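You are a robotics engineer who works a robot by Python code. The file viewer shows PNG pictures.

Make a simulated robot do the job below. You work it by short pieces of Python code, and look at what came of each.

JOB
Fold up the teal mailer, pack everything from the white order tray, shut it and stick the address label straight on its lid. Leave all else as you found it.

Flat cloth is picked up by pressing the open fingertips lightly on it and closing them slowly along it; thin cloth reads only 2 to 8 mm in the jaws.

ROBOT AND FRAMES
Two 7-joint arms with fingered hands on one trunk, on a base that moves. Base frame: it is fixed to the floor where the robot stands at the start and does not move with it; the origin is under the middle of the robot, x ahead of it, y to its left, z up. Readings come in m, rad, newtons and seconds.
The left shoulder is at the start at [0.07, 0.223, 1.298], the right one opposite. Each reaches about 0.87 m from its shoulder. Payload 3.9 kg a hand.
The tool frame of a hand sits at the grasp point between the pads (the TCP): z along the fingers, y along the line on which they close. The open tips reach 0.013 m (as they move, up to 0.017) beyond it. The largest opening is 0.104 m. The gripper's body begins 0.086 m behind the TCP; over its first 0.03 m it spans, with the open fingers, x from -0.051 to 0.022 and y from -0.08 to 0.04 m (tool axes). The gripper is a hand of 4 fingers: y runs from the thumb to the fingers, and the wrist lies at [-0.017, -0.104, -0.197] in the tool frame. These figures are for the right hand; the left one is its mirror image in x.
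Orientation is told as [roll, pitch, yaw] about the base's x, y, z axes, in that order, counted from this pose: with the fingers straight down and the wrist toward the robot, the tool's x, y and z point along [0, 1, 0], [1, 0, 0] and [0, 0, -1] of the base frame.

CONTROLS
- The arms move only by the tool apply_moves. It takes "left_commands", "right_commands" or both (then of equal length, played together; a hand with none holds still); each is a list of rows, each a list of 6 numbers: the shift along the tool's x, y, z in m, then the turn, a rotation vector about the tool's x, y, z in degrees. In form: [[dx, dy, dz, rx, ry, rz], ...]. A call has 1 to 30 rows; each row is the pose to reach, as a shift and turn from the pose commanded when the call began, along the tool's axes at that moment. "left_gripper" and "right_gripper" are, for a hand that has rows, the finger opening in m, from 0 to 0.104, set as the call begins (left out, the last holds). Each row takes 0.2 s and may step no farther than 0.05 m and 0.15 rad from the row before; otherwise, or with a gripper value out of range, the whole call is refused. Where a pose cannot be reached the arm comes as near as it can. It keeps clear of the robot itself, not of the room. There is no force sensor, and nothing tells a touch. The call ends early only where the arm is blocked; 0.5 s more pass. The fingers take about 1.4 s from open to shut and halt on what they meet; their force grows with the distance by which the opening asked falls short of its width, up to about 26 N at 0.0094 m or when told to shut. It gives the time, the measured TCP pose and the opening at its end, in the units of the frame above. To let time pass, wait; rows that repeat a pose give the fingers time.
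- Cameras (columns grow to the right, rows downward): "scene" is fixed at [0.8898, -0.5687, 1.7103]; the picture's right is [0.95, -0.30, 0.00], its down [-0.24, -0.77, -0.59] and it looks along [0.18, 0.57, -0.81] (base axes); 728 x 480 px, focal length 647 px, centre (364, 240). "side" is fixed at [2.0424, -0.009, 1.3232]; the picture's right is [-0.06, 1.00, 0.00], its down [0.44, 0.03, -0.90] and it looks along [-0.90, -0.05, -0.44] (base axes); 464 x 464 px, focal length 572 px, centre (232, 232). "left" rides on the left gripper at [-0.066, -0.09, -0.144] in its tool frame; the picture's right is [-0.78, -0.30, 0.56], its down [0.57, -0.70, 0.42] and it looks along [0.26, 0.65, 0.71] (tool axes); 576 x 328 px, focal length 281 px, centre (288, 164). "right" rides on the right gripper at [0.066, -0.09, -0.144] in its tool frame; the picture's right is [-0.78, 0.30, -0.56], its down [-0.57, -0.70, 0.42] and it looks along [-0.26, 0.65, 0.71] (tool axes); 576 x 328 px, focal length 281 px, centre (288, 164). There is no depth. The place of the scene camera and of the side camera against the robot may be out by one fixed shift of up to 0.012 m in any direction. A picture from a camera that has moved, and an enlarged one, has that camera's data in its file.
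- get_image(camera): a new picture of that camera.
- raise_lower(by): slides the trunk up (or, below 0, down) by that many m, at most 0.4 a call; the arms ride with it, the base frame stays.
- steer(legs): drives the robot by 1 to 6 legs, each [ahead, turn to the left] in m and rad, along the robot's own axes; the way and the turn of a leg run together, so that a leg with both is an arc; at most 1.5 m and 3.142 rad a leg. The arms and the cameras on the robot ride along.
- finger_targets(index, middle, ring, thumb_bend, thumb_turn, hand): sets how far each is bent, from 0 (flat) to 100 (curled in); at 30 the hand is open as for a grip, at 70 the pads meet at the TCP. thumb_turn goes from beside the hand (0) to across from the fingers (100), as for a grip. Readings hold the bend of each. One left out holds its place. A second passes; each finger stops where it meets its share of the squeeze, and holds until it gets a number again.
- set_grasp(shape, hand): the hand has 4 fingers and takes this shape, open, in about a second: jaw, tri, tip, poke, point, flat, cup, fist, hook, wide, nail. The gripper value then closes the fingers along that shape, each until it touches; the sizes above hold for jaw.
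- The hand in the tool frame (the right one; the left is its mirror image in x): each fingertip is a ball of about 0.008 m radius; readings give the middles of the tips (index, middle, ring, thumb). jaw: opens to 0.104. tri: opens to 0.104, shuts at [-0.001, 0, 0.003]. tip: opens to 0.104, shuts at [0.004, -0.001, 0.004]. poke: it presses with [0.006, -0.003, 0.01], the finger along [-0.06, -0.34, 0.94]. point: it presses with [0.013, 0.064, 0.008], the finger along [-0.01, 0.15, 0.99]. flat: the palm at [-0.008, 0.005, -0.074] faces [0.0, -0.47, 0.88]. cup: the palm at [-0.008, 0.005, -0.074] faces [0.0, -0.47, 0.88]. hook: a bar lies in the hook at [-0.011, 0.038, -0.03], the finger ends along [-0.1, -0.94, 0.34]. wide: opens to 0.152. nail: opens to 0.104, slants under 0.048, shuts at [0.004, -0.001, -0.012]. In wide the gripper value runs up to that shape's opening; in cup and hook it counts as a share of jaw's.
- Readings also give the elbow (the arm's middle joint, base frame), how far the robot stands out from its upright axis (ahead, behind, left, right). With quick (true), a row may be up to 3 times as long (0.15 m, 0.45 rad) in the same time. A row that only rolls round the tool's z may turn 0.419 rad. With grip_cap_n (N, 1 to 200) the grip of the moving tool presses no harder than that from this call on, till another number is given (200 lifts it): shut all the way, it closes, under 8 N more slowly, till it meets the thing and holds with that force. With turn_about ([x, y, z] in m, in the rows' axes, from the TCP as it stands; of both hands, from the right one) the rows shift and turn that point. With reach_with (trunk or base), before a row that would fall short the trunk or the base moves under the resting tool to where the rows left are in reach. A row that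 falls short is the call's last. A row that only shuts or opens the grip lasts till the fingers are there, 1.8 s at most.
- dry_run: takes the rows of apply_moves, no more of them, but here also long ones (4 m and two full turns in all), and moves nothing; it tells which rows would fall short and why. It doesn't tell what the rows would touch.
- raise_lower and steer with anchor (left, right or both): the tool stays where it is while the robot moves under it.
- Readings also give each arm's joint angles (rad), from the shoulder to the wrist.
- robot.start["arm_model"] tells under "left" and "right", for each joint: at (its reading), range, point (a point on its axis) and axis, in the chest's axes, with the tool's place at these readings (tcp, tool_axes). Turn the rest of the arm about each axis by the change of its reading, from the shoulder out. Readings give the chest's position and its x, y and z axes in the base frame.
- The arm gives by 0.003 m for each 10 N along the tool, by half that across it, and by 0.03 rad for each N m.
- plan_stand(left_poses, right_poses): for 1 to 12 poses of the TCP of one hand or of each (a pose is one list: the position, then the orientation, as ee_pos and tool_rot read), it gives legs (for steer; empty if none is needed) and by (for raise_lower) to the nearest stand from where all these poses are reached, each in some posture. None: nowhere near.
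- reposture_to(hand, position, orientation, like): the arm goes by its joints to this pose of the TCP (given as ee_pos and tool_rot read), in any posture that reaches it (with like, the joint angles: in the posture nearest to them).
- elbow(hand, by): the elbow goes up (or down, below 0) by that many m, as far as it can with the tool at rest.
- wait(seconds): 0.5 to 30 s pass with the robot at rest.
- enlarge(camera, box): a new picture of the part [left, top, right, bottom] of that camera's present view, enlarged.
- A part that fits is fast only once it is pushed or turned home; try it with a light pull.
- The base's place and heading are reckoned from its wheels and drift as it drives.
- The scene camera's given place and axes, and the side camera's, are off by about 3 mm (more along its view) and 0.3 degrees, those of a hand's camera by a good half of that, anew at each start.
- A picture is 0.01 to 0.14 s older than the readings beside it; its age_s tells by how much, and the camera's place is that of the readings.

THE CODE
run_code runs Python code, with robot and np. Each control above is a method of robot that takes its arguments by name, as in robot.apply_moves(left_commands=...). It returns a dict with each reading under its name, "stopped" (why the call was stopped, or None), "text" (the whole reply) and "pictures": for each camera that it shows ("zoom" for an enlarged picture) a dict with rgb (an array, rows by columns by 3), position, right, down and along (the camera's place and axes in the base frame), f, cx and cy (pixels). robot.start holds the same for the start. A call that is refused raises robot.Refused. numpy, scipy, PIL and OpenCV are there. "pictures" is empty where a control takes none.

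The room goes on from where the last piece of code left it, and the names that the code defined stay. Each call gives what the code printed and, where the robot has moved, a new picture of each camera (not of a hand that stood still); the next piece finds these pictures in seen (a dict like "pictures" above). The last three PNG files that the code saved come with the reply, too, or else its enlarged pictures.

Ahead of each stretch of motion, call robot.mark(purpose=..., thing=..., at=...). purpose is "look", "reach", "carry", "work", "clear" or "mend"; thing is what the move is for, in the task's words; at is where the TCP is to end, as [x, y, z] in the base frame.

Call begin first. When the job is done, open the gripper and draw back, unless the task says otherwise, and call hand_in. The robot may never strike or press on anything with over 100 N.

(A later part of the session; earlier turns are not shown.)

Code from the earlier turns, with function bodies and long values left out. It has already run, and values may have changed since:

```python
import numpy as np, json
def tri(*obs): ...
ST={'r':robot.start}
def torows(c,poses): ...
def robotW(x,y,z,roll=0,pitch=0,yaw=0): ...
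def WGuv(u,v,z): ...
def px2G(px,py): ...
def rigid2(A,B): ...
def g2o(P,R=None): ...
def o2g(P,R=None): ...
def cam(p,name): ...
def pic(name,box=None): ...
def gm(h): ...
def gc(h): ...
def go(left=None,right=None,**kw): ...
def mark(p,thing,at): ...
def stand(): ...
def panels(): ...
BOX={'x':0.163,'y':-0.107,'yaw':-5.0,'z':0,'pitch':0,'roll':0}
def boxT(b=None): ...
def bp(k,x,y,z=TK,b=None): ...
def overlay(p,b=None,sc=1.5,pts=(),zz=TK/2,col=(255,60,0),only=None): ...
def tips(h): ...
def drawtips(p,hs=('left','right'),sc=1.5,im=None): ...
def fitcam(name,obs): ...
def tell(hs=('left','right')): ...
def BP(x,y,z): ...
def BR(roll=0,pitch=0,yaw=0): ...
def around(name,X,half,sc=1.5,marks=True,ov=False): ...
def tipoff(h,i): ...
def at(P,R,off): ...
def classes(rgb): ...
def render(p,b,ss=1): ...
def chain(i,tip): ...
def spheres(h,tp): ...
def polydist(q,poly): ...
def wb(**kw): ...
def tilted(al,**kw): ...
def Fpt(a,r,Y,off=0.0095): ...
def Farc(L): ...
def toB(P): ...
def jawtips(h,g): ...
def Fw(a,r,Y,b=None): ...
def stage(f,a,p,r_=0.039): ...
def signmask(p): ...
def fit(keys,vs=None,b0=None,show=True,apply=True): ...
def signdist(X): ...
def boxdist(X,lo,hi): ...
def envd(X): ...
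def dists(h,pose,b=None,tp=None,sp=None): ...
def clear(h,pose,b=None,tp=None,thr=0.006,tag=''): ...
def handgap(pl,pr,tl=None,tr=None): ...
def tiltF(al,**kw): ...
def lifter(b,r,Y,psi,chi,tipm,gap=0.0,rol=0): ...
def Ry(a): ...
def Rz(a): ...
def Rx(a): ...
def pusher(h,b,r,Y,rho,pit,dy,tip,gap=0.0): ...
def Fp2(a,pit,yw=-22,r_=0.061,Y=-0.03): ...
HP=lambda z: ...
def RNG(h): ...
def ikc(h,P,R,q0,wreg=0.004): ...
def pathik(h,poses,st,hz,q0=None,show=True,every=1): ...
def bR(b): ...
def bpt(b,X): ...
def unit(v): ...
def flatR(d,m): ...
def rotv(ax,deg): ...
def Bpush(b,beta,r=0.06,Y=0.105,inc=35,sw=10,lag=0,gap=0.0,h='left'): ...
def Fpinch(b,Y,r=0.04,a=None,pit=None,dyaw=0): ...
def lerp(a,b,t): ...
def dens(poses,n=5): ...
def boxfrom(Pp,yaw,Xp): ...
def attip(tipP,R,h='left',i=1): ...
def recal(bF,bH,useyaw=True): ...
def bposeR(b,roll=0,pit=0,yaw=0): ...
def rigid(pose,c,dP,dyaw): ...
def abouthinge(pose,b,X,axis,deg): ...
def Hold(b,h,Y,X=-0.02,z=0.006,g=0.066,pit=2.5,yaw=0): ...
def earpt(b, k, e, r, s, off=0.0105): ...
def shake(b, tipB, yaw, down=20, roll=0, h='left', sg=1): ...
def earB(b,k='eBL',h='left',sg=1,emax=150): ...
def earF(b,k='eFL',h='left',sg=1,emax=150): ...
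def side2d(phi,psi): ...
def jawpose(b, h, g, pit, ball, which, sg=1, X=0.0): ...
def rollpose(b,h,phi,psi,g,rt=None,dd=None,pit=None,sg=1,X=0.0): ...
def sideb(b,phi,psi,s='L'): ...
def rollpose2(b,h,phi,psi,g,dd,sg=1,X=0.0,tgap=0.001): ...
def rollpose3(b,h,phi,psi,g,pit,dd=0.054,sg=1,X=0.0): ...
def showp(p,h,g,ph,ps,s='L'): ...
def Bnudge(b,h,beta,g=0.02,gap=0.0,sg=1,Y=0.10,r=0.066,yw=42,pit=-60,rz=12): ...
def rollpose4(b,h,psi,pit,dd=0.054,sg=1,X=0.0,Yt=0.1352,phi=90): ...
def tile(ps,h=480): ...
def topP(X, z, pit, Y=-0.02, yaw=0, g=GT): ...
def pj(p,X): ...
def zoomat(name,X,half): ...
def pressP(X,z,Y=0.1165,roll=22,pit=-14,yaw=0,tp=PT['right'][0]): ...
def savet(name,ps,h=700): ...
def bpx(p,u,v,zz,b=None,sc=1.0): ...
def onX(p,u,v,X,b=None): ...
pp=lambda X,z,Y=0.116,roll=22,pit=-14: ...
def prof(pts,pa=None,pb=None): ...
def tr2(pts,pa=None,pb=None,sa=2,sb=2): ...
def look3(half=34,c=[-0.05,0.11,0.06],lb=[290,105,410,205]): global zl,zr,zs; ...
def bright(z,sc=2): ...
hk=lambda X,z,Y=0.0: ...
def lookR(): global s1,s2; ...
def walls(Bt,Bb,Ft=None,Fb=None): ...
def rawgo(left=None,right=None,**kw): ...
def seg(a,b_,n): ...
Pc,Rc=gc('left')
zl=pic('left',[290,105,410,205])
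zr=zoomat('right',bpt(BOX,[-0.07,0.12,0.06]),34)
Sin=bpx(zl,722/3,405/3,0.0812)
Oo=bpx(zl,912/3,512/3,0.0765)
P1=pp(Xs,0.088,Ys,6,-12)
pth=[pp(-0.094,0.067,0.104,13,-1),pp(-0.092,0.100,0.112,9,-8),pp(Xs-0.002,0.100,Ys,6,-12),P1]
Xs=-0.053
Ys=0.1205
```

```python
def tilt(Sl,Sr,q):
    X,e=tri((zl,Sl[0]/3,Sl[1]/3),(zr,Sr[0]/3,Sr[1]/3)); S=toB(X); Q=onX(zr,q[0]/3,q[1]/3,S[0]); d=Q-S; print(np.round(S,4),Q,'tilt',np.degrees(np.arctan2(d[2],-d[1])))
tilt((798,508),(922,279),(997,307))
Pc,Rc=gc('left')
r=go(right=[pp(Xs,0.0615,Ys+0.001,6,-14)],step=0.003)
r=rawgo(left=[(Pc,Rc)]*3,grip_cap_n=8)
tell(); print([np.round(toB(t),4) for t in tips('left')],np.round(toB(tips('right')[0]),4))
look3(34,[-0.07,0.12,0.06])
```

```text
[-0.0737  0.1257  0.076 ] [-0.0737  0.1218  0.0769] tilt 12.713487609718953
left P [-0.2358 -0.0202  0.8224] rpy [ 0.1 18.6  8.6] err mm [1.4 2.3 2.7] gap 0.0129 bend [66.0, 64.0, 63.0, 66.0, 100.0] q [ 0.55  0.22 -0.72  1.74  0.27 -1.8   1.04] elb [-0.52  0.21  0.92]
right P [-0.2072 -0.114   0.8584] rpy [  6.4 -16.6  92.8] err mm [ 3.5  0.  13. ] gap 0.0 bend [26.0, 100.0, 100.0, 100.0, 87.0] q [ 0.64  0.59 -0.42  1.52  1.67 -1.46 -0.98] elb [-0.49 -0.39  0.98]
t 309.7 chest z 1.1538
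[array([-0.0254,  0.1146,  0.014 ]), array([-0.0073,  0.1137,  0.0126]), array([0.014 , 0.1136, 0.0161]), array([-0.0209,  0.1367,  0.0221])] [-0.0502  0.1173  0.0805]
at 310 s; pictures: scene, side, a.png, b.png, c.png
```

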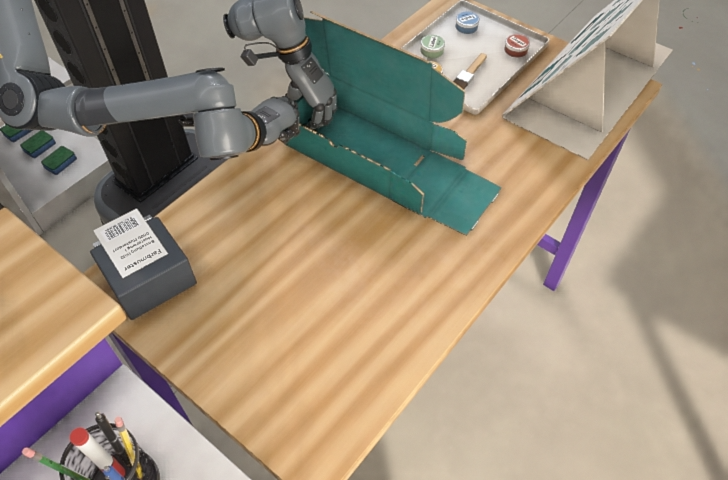

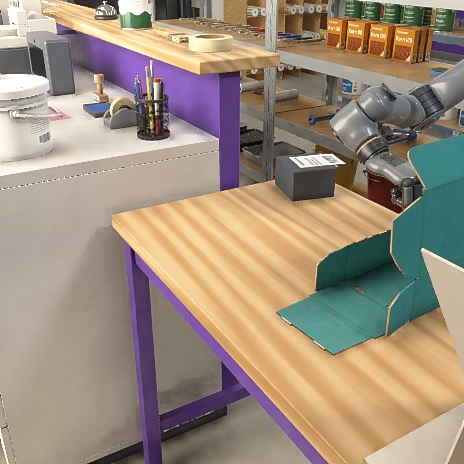

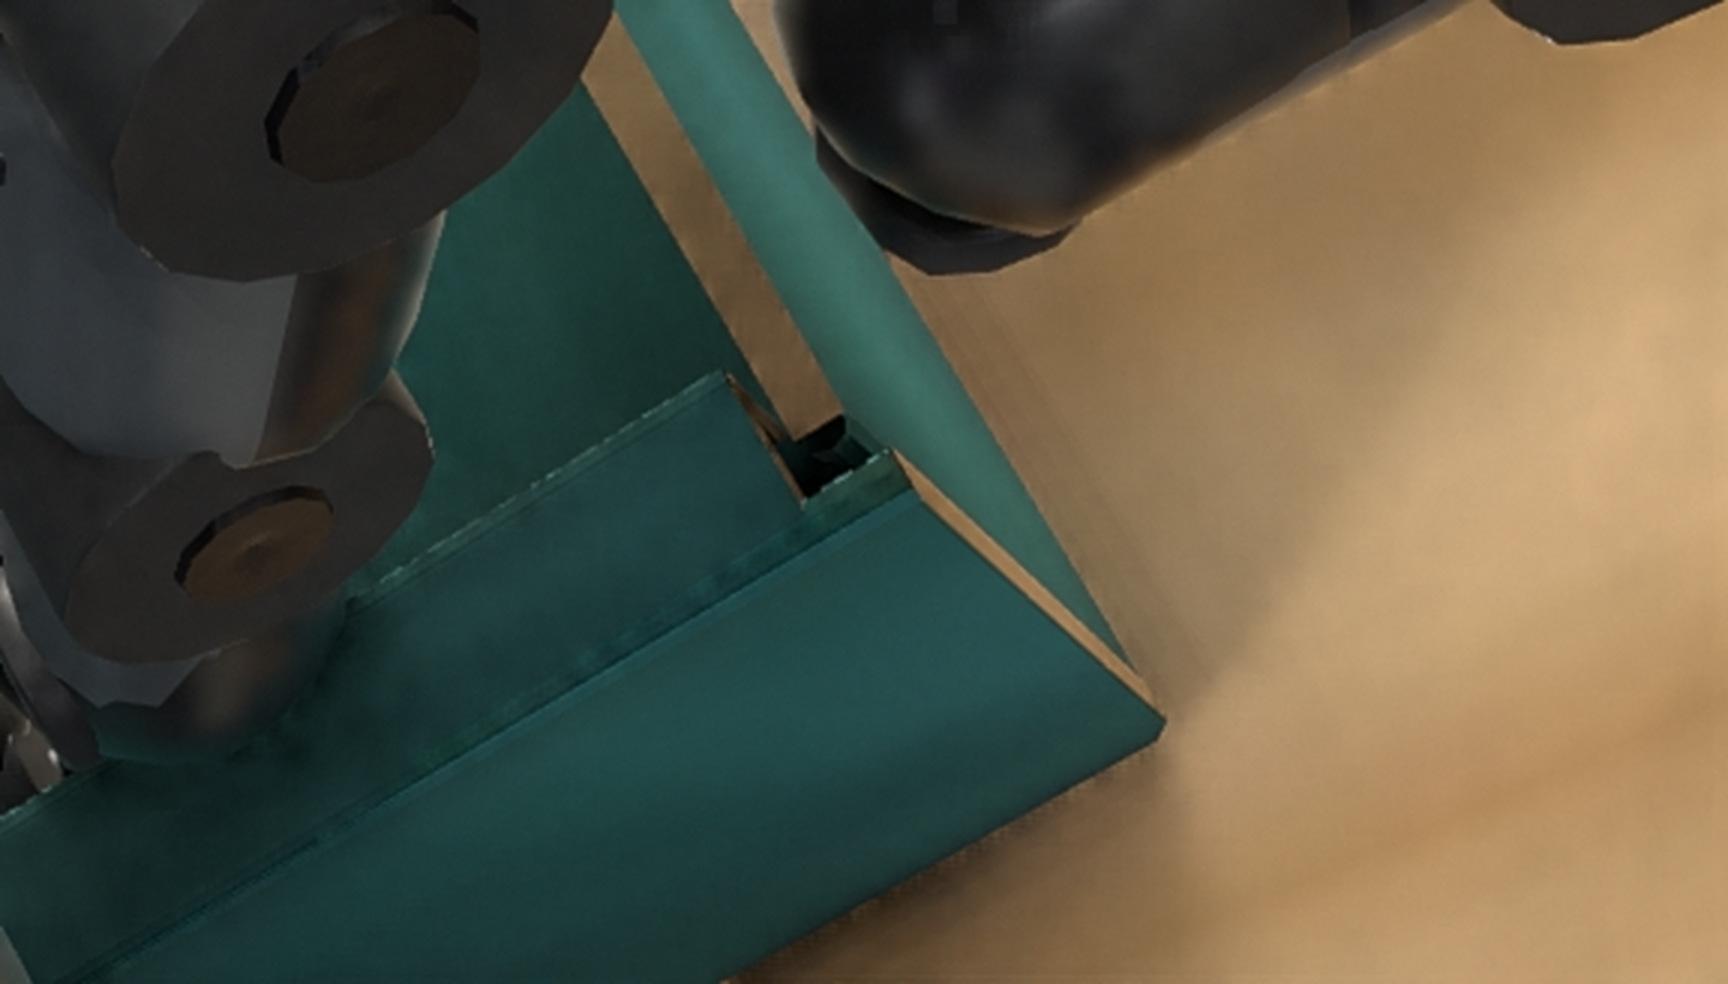

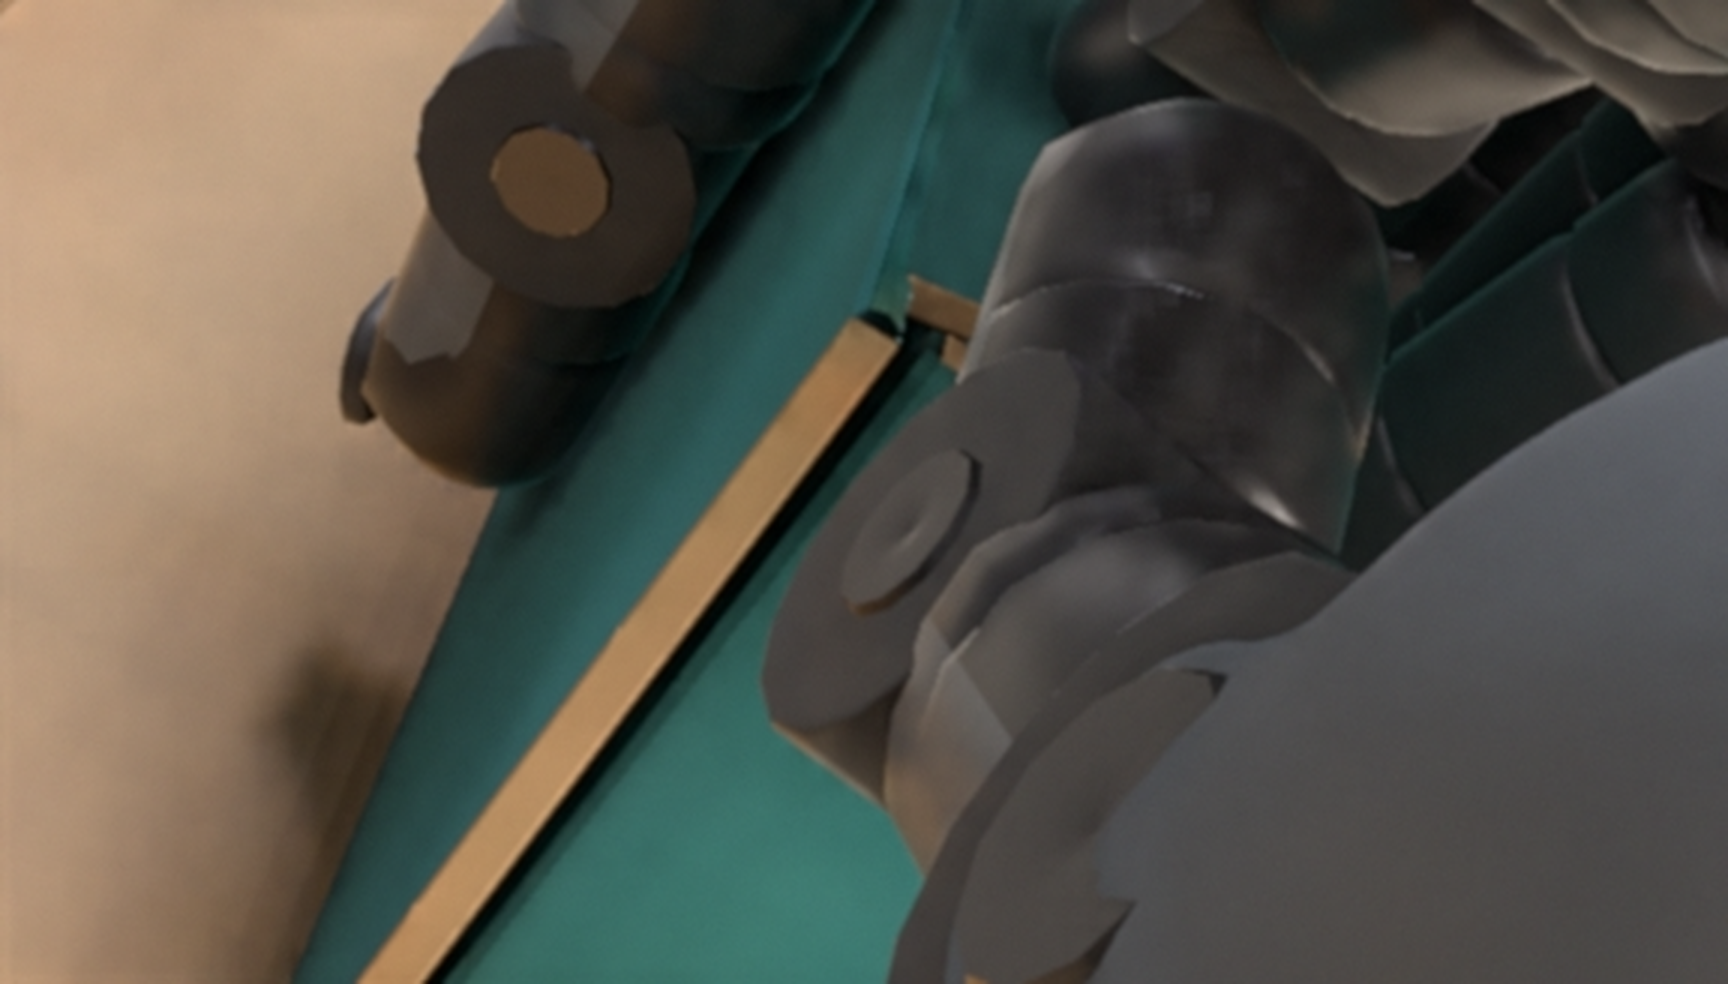

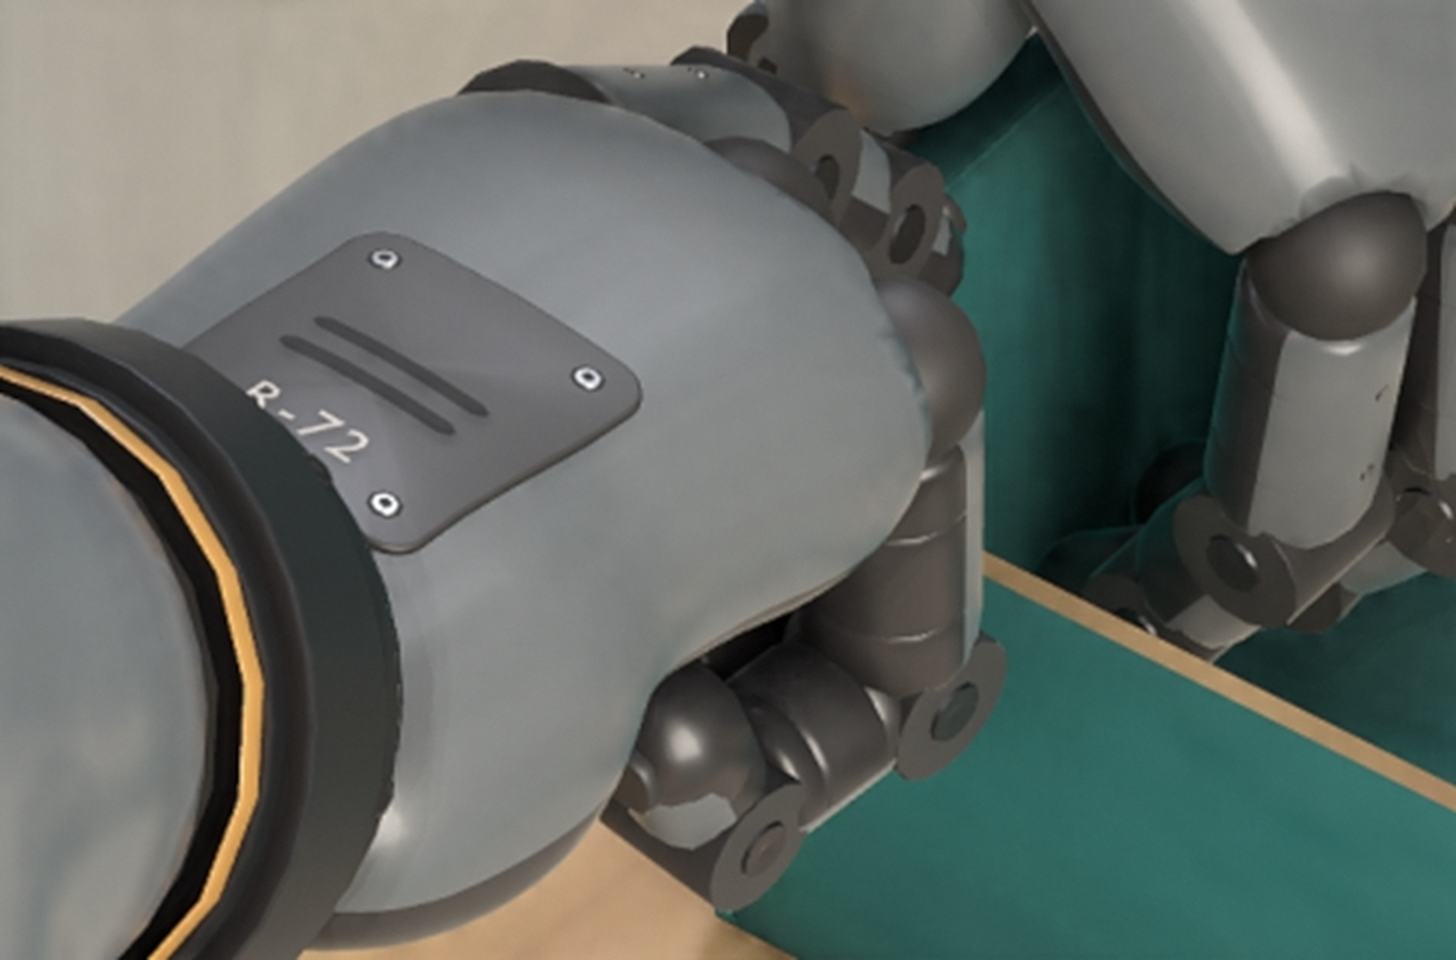

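```python
tilt((806,511),(910,274),(980,306))
r=go(right=[pp(Xs,0.0575,Ys+0.002,6,-14)],step=0.002,hold=1)
tell(); print([np.round(toB(t),4) for t in tips('left')],np.round(toB(tips('right')[0]),4))
look3(34,[-0.07,0.12,0.06])
```

```text
[-0.0735  0.126   0.0752] [-0.0735  0.1223  0.0757] tilt 7.8319458594467966
left P [-0.2369 -0.0216  0.8215] rpy [ 0.2 18.3  8.6] err mm [0.2 1.  1.8] gap 0.0138 bend [65.0, 63.0, 63.0, 66.0, 100.0] q [ 0.55  0.22 -0.72  1.74  0.27 -1.79  1.04] elb [-0.52  0.21  0.92]
right P [-0.2089 -0.1116  0.8587] rpy [  6.6 -17.4  92.7] err mm [ 2.7  2.4 17.3] gap 0.0 bend [27.0, 100.0, 100.0, 100.0, 87.0] q [ 0.64  0.58 -0.41  1.52  1.68 -1.46 -0.99] elb [-0.49 -0.39  0.98]
t 311.0 chest z 1.1544
[array([-0.0276,  0.1148,  0.0126]), array([-0.0088,  0.1143,  0.0113]), array([0.0128, 0.1149, 0.0153]), array([-0.0221,  0.1379,  0.0212])] [-0.0502  0.1188  0.0794]
at 311 s; pictures: scene, side, a.png, b.png, c.png
```

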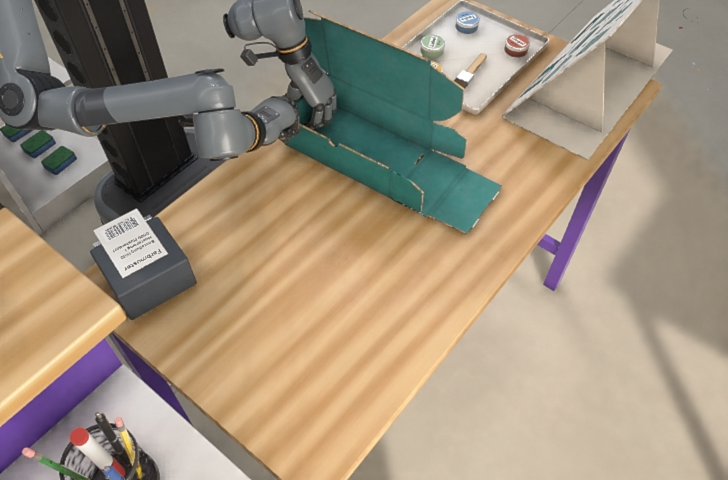

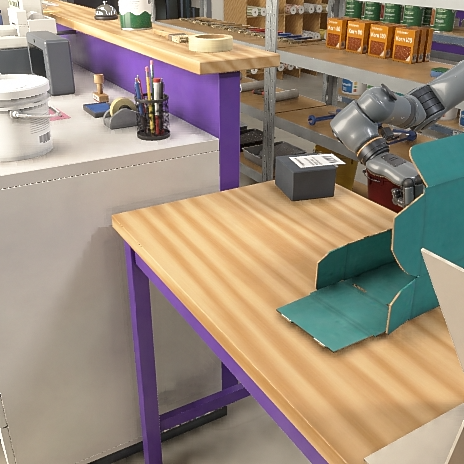

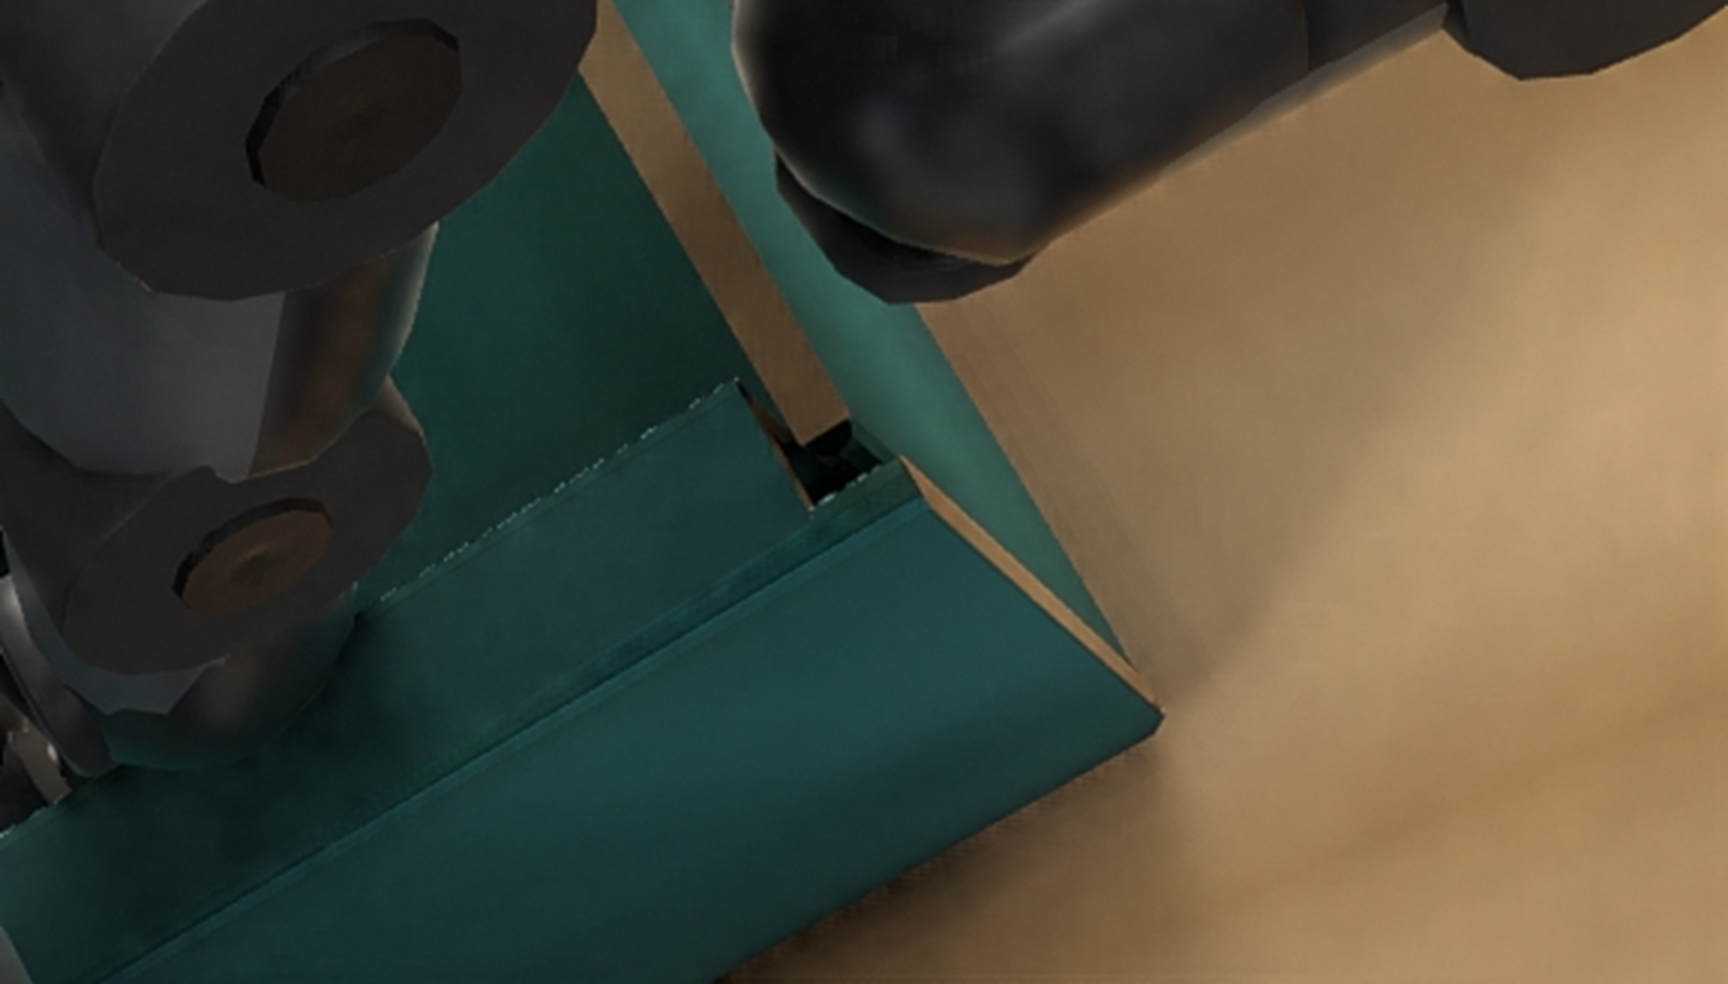

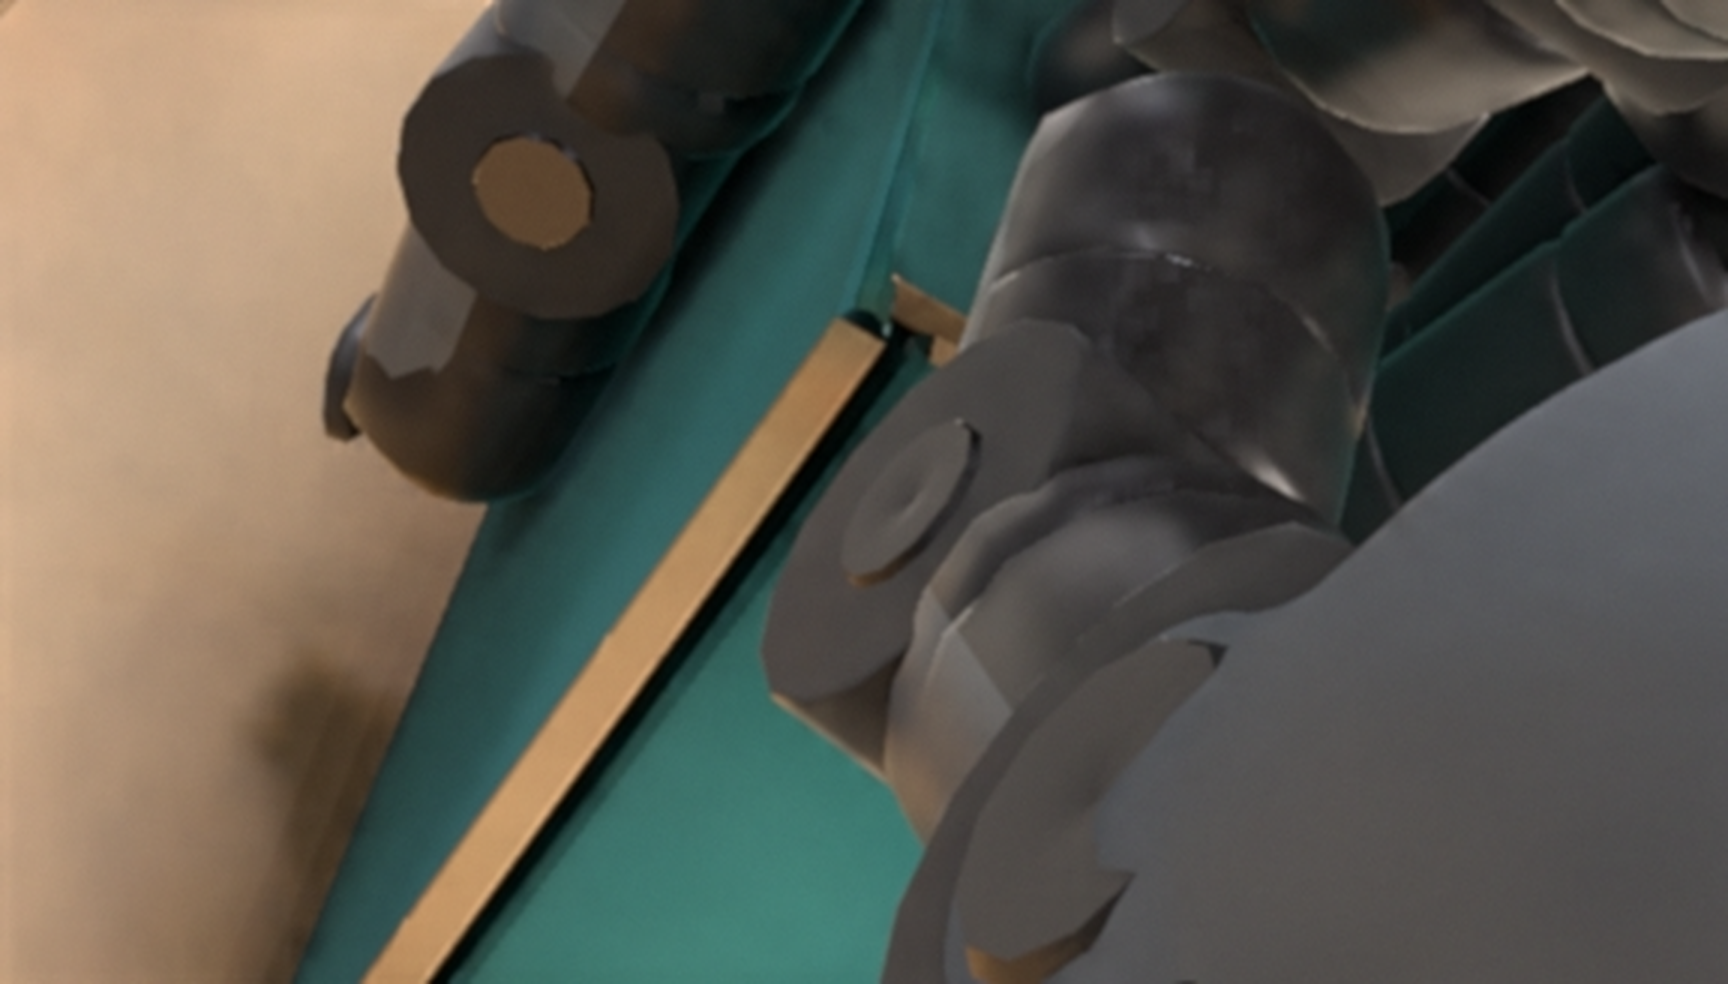

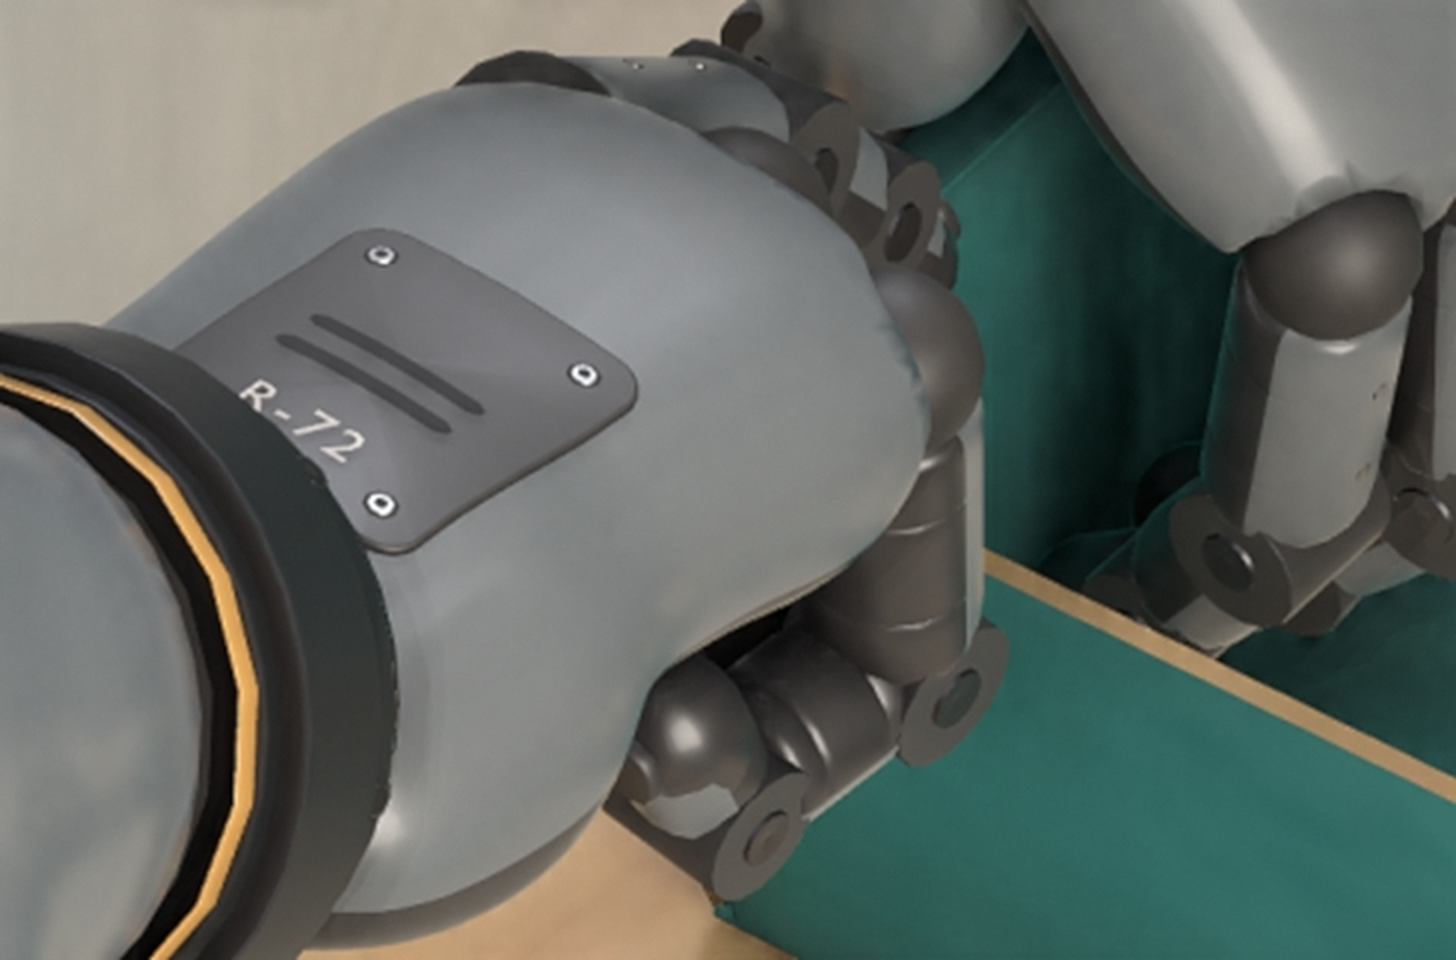

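```python
tilt((814,521),(893,273),(966,318))
up=[pp(Xs,0.088,Ys,6,-14),pp(-0.068,0.112,0.098,6,-8)]
mark('clear','left side wall of the mailer',up[-1][0])
Pc,Rc=gc('left')
r=go(right=up,step=0.012)
tell(); print([np.round(toB(t),4) for t in tips('left')],np.round(toB(tips('right')[0]),4))
look3(34,[-0.06,0.12,0.055])
```

```text
[-0.0741  0.1276  0.075 ] [-0.0741  0.1229  0.075 ] tilt 0.4383201726309446
left P [-0.2343 -0.0209  0.8204] rpy [ 0.1 18.7  8.4] err mm [2.8 1.6 0.7] gap 0.0132 bend [66.0, 64.0, 64.0, 65.0, 100.0] q [ 0.55  0.22 -0.72  1.74  0.27 -1.8   1.04] elb [-0.52  0.21  0.92]
right P [-0.185  -0.1266  0.9017] rpy [ 6.5 -7.7 94.2] err mm [ 0.1  1.5 -0.7] gap 0.096 bend [30.0, 100.0, 100.0, 100.0, 87.0] q [ 0.8   0.62 -0.45  1.49  1.62 -1.57 -0.89] elb [-0.46 -0.39  1.02]
t 313.4 chest z 1.154
[array([-0.0271,  0.1137,  0.0124]), array([-0.0081,  0.1129,  0.0098]), array([0.0123, 0.1128, 0.014 ]), array([-0.0204,  0.1348,  0.0199])] [-0.0675  0.0986  0.1113]
at 313 s; pictures: scene, right, side, a.png, b.png, c.png
```

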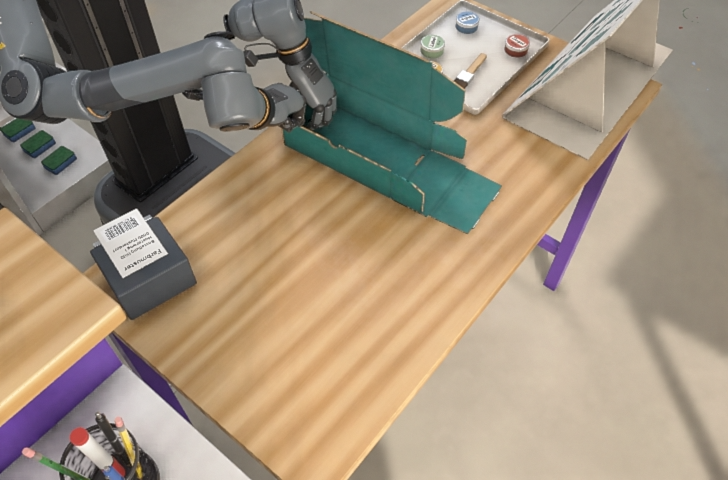

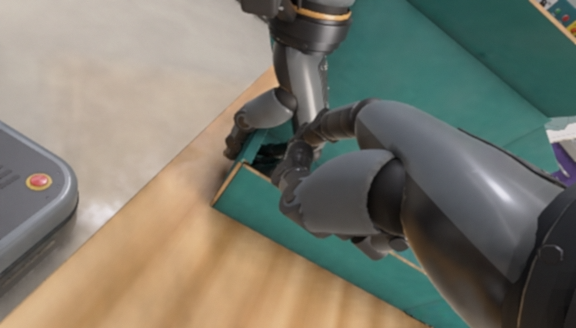

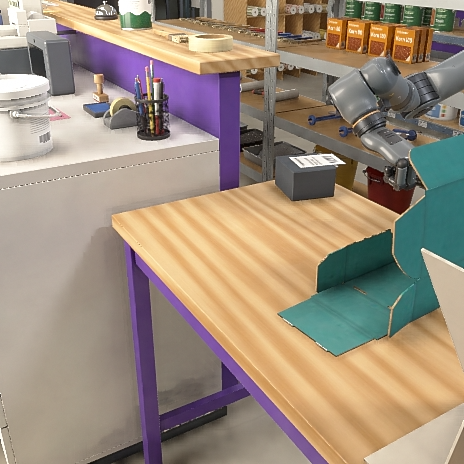

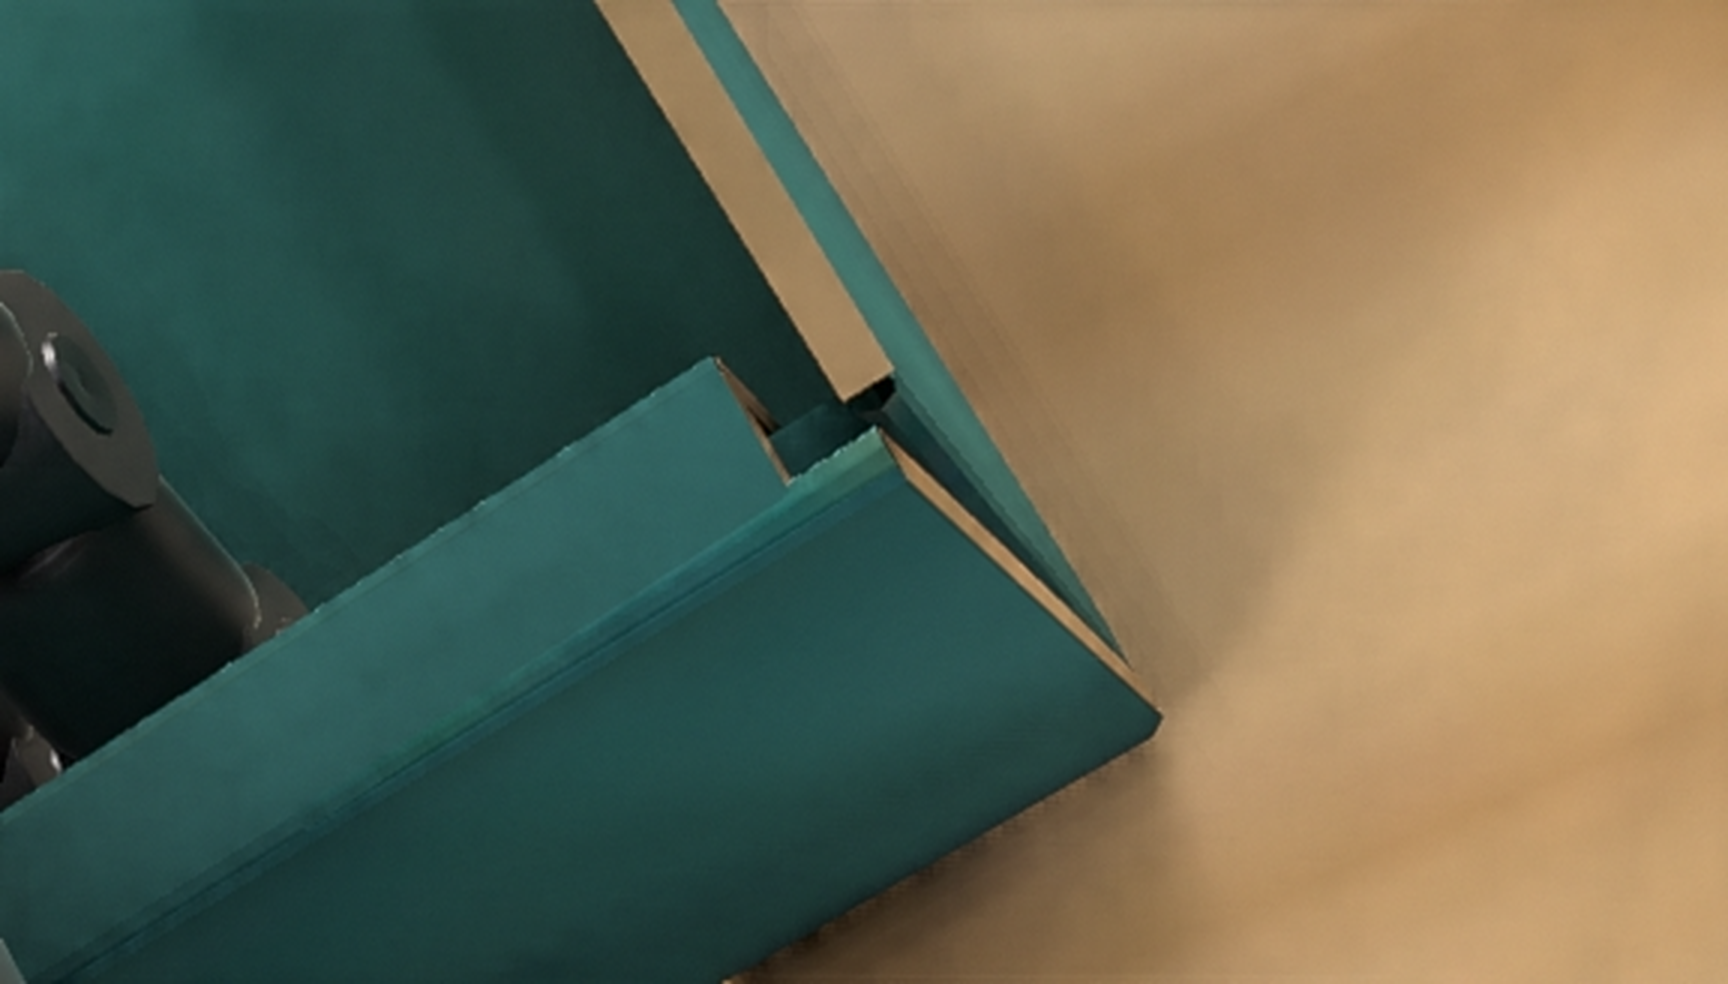

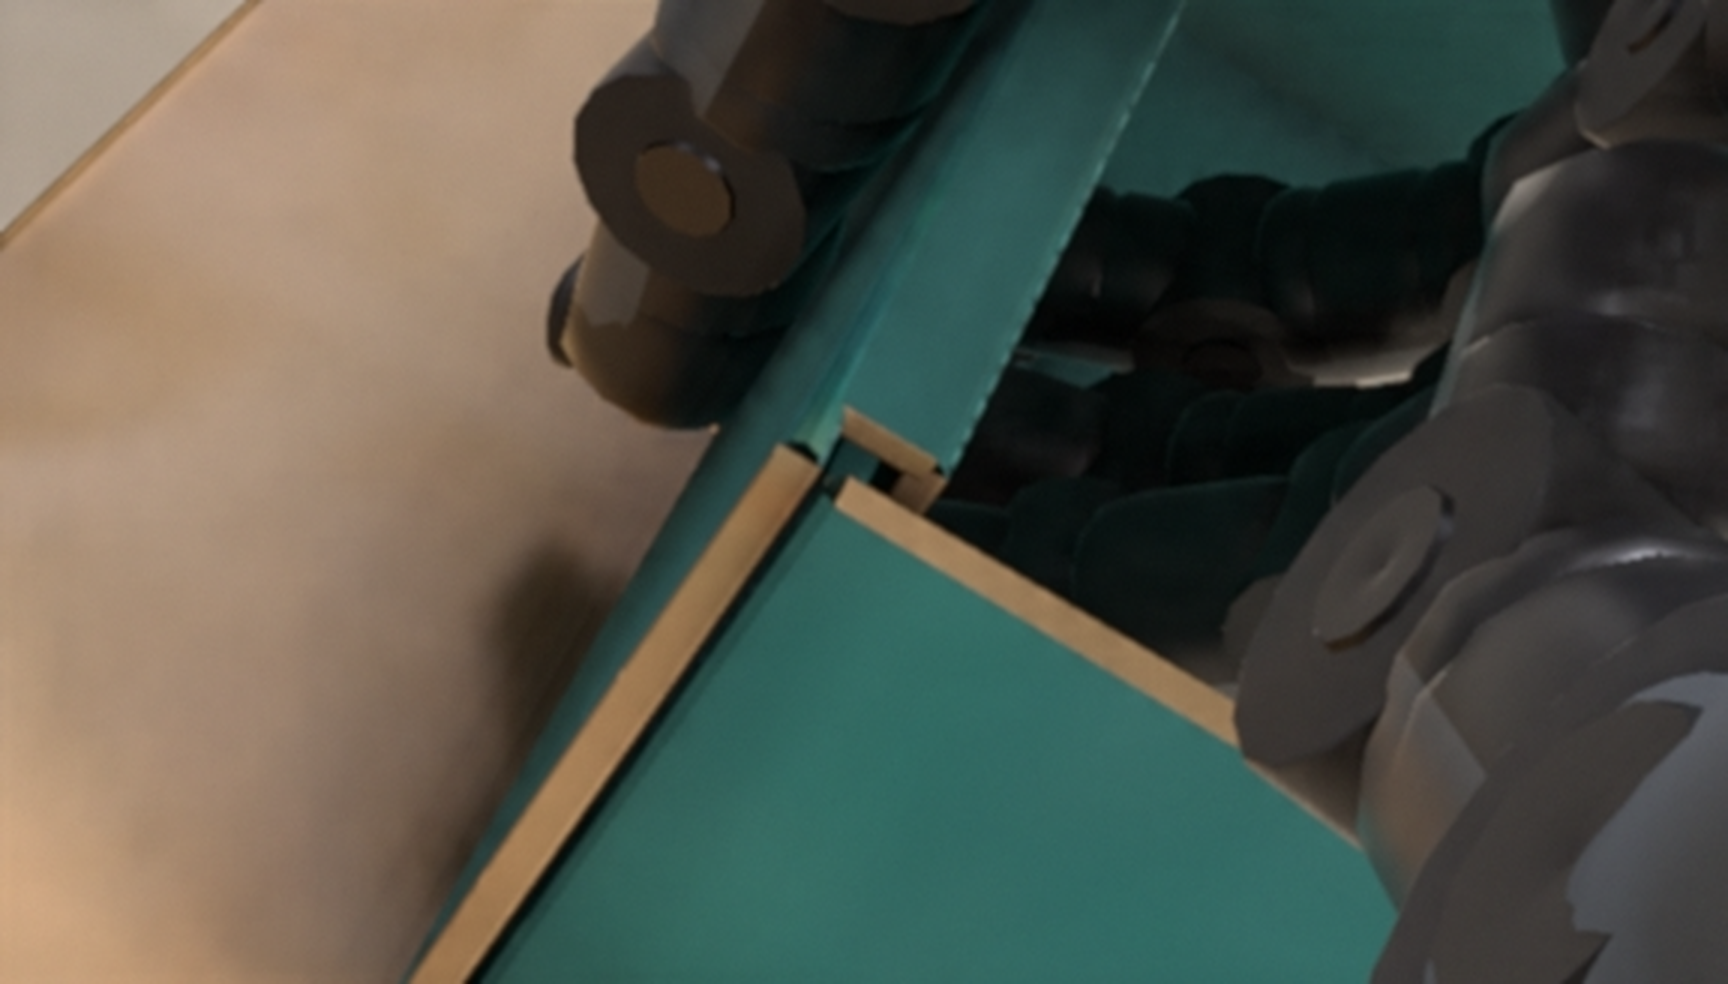

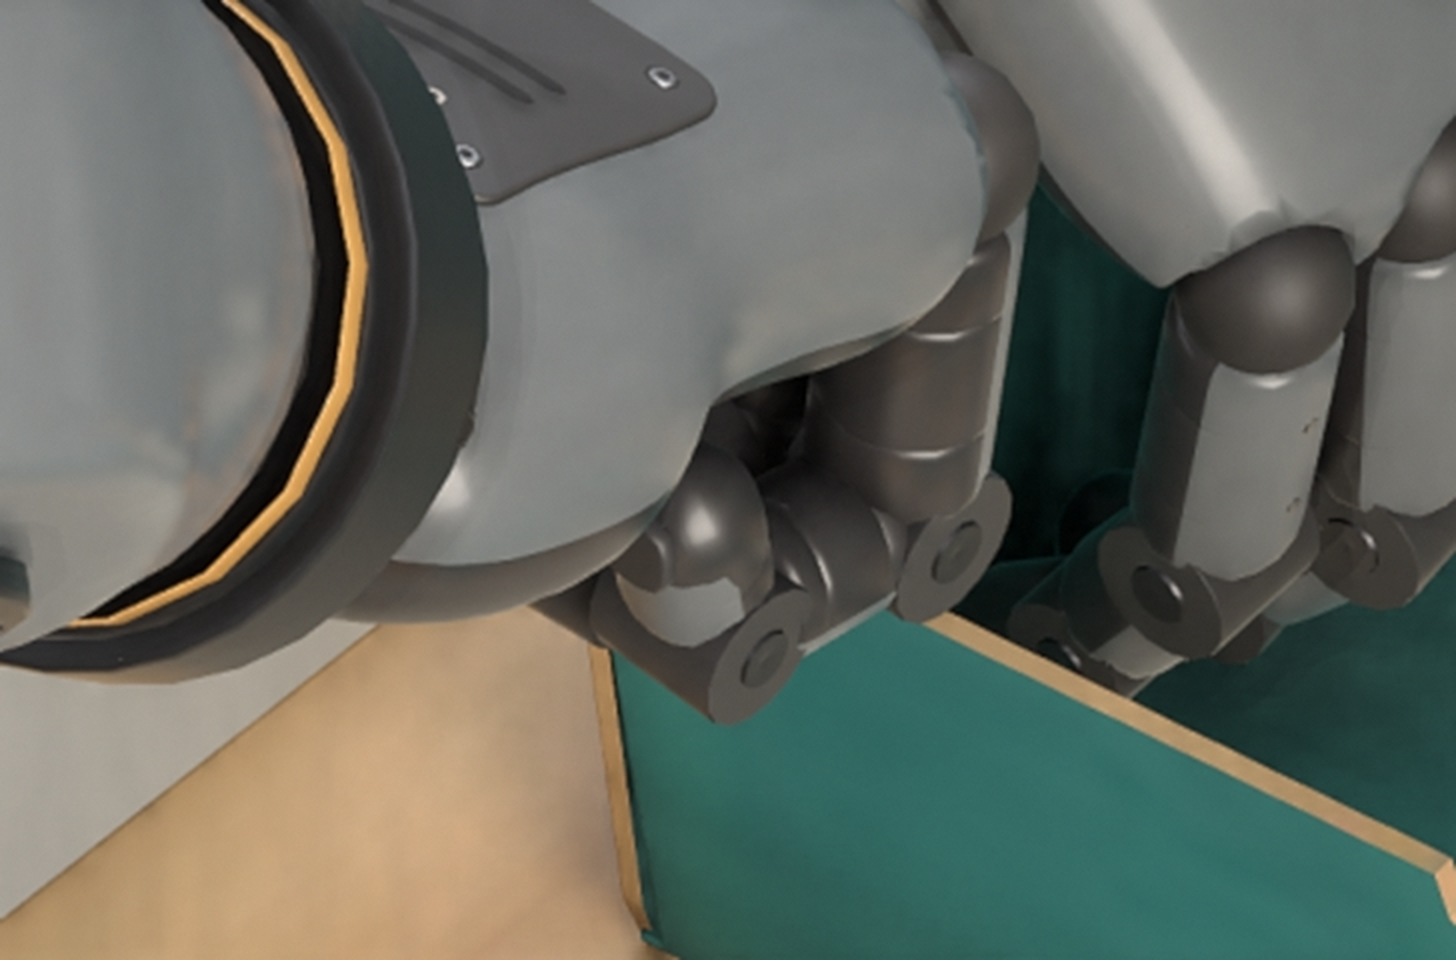

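```python
BOX.update(F=88,B=89,sL=90,iL=90,tuck=50,lid=8)
def views(hands=False):
    v=[pic('scene',[170,0,600,300]),pic('side',[150,90,464,404])]
    if hands: v+=[pic(h) for h in hands]
    return v
fit(['x','y','yaw','lid','tuck','eBR','B'])
s1=zoomat('scene',bpt(BOX,[0.008,-0.168,0.04]),48); s2=zoomat('side',bpt(BOX,[0.008,-0.168,0.04]),75)
print(toB(gm('left')[0]))
b=dict(BOX); c0=np.array([b['x'],b['y'],0])
L0=gc('left')
for yawT,cT in ((-25,(-0.150,-0.02)),(-40,(-0.165,-0.02))):
    n=8; path=[rigid(L0,c0,np.array([cT[0]-c0[0],cT[1]-c0[1],0.002])*t,(yawT-b['yaw'])*t) for t in np.linspace(0,1,n+1)]
    _=pathik('left',dens(path,2),stand(),ST['r']['chest position'][2],every=4); print()
```

```text
fit {'x': -0.1125, 'y': 0.0052, 'yaw': 94.8737, 'lid': 10.7861, 'tuck': 39.3586, 'eBR': -3.7233, 'B': 88.3015} cost 6629 -> 2224
[-0.0157  0.1236  0.0194]
l 0 [-0.237 -0.023  0.82 ] e 0.0000 q [ 0.58  0.28 -0.77  1.76  0.34 -1.79  1.11] mg 0.22(6) elb [-0.5   0.23  0.93] wr [-0.27 -0.01  1.04]
l 4 [-0.244  0.037  0.82 ] e 0.0000 q [ 0.58  0.58 -0.77  1.92  0.66 -1.58  0.65] mg 0.42(6) elb [-0.51  0.31  0.96] wr [-0.27  0.06  1.04]
l 8 [-0.218  0.087  0.821] e 0.0000 q [ 0.67  0.76 -0.77  1.84  1.   -1.41  0.05] mg 0.60(6) elb [-0.49  0.35  1.  ] wr [-0.23  0.12  1.04]
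l 12 [-0.169  0.111  0.821] e 0.0000 q [ 0.86  0.74 -0.83  1.55  1.29 -1.4  -0.62] mg 0.61(6) elb [-0.46  0.33  1.04] wr [-0.16  0.15  1.04]
l 16 [-0.112  0.102  0.822] e 0.0000 q [ 1.11  0.55 -0.94  1.07  1.47 -1.49 -1.31] mg 0.52(6) elb [-0.41  0.26  1.07] wr [-0.08  0.13  1.04]

l 0 [-0.237 -0.023  0.82 ] e 0.0000 q [ 0.58  0.28 -0.77  1.76  0.34 -1.79  1.11] mg 0.22(6) elb [-0.5   0.23  0.93] wr [-0.27 -0.01  1.04]
l 4 [-0.245  0.045  0.82 ] e 0.0000 q [ 0.57  0.61 -0.76  1.93  0.69 -1.57  0.58] mg 0.44(6) elb [-0.51  0.32  0.96] wr [-0.27  0.07  1.04]
l 8 [-0.212  0.097  0.821] e 0.0000 q [ 0.69  0.77 -0.76  1.81  1.07 -1.41 -0.11] mg 0.60(6) elb [-0.49  0.35  1.01] wr [-0.22  0.14  1.04]
l 12 [-0.155  0.114  0.821] e 0.0000 q [ 0.91  0.7  -0.85  1.44  1.36 -1.43 -0.87] mg 0.57(6) elb [-0.45  0.32  1.04] wr [-0.14  0.15  1.04]
l 16 [-0.097  0.088  0.822] e 0.0000 q [ 1.21  0.41 -0.98  0.82  1.5  -1.55 -1.64] mg 0.46(6) elb [-0.39  0.22  1.09] wr [-0.06  0.11  1.04]
at 313 s; pictures: a.png, b.png
```

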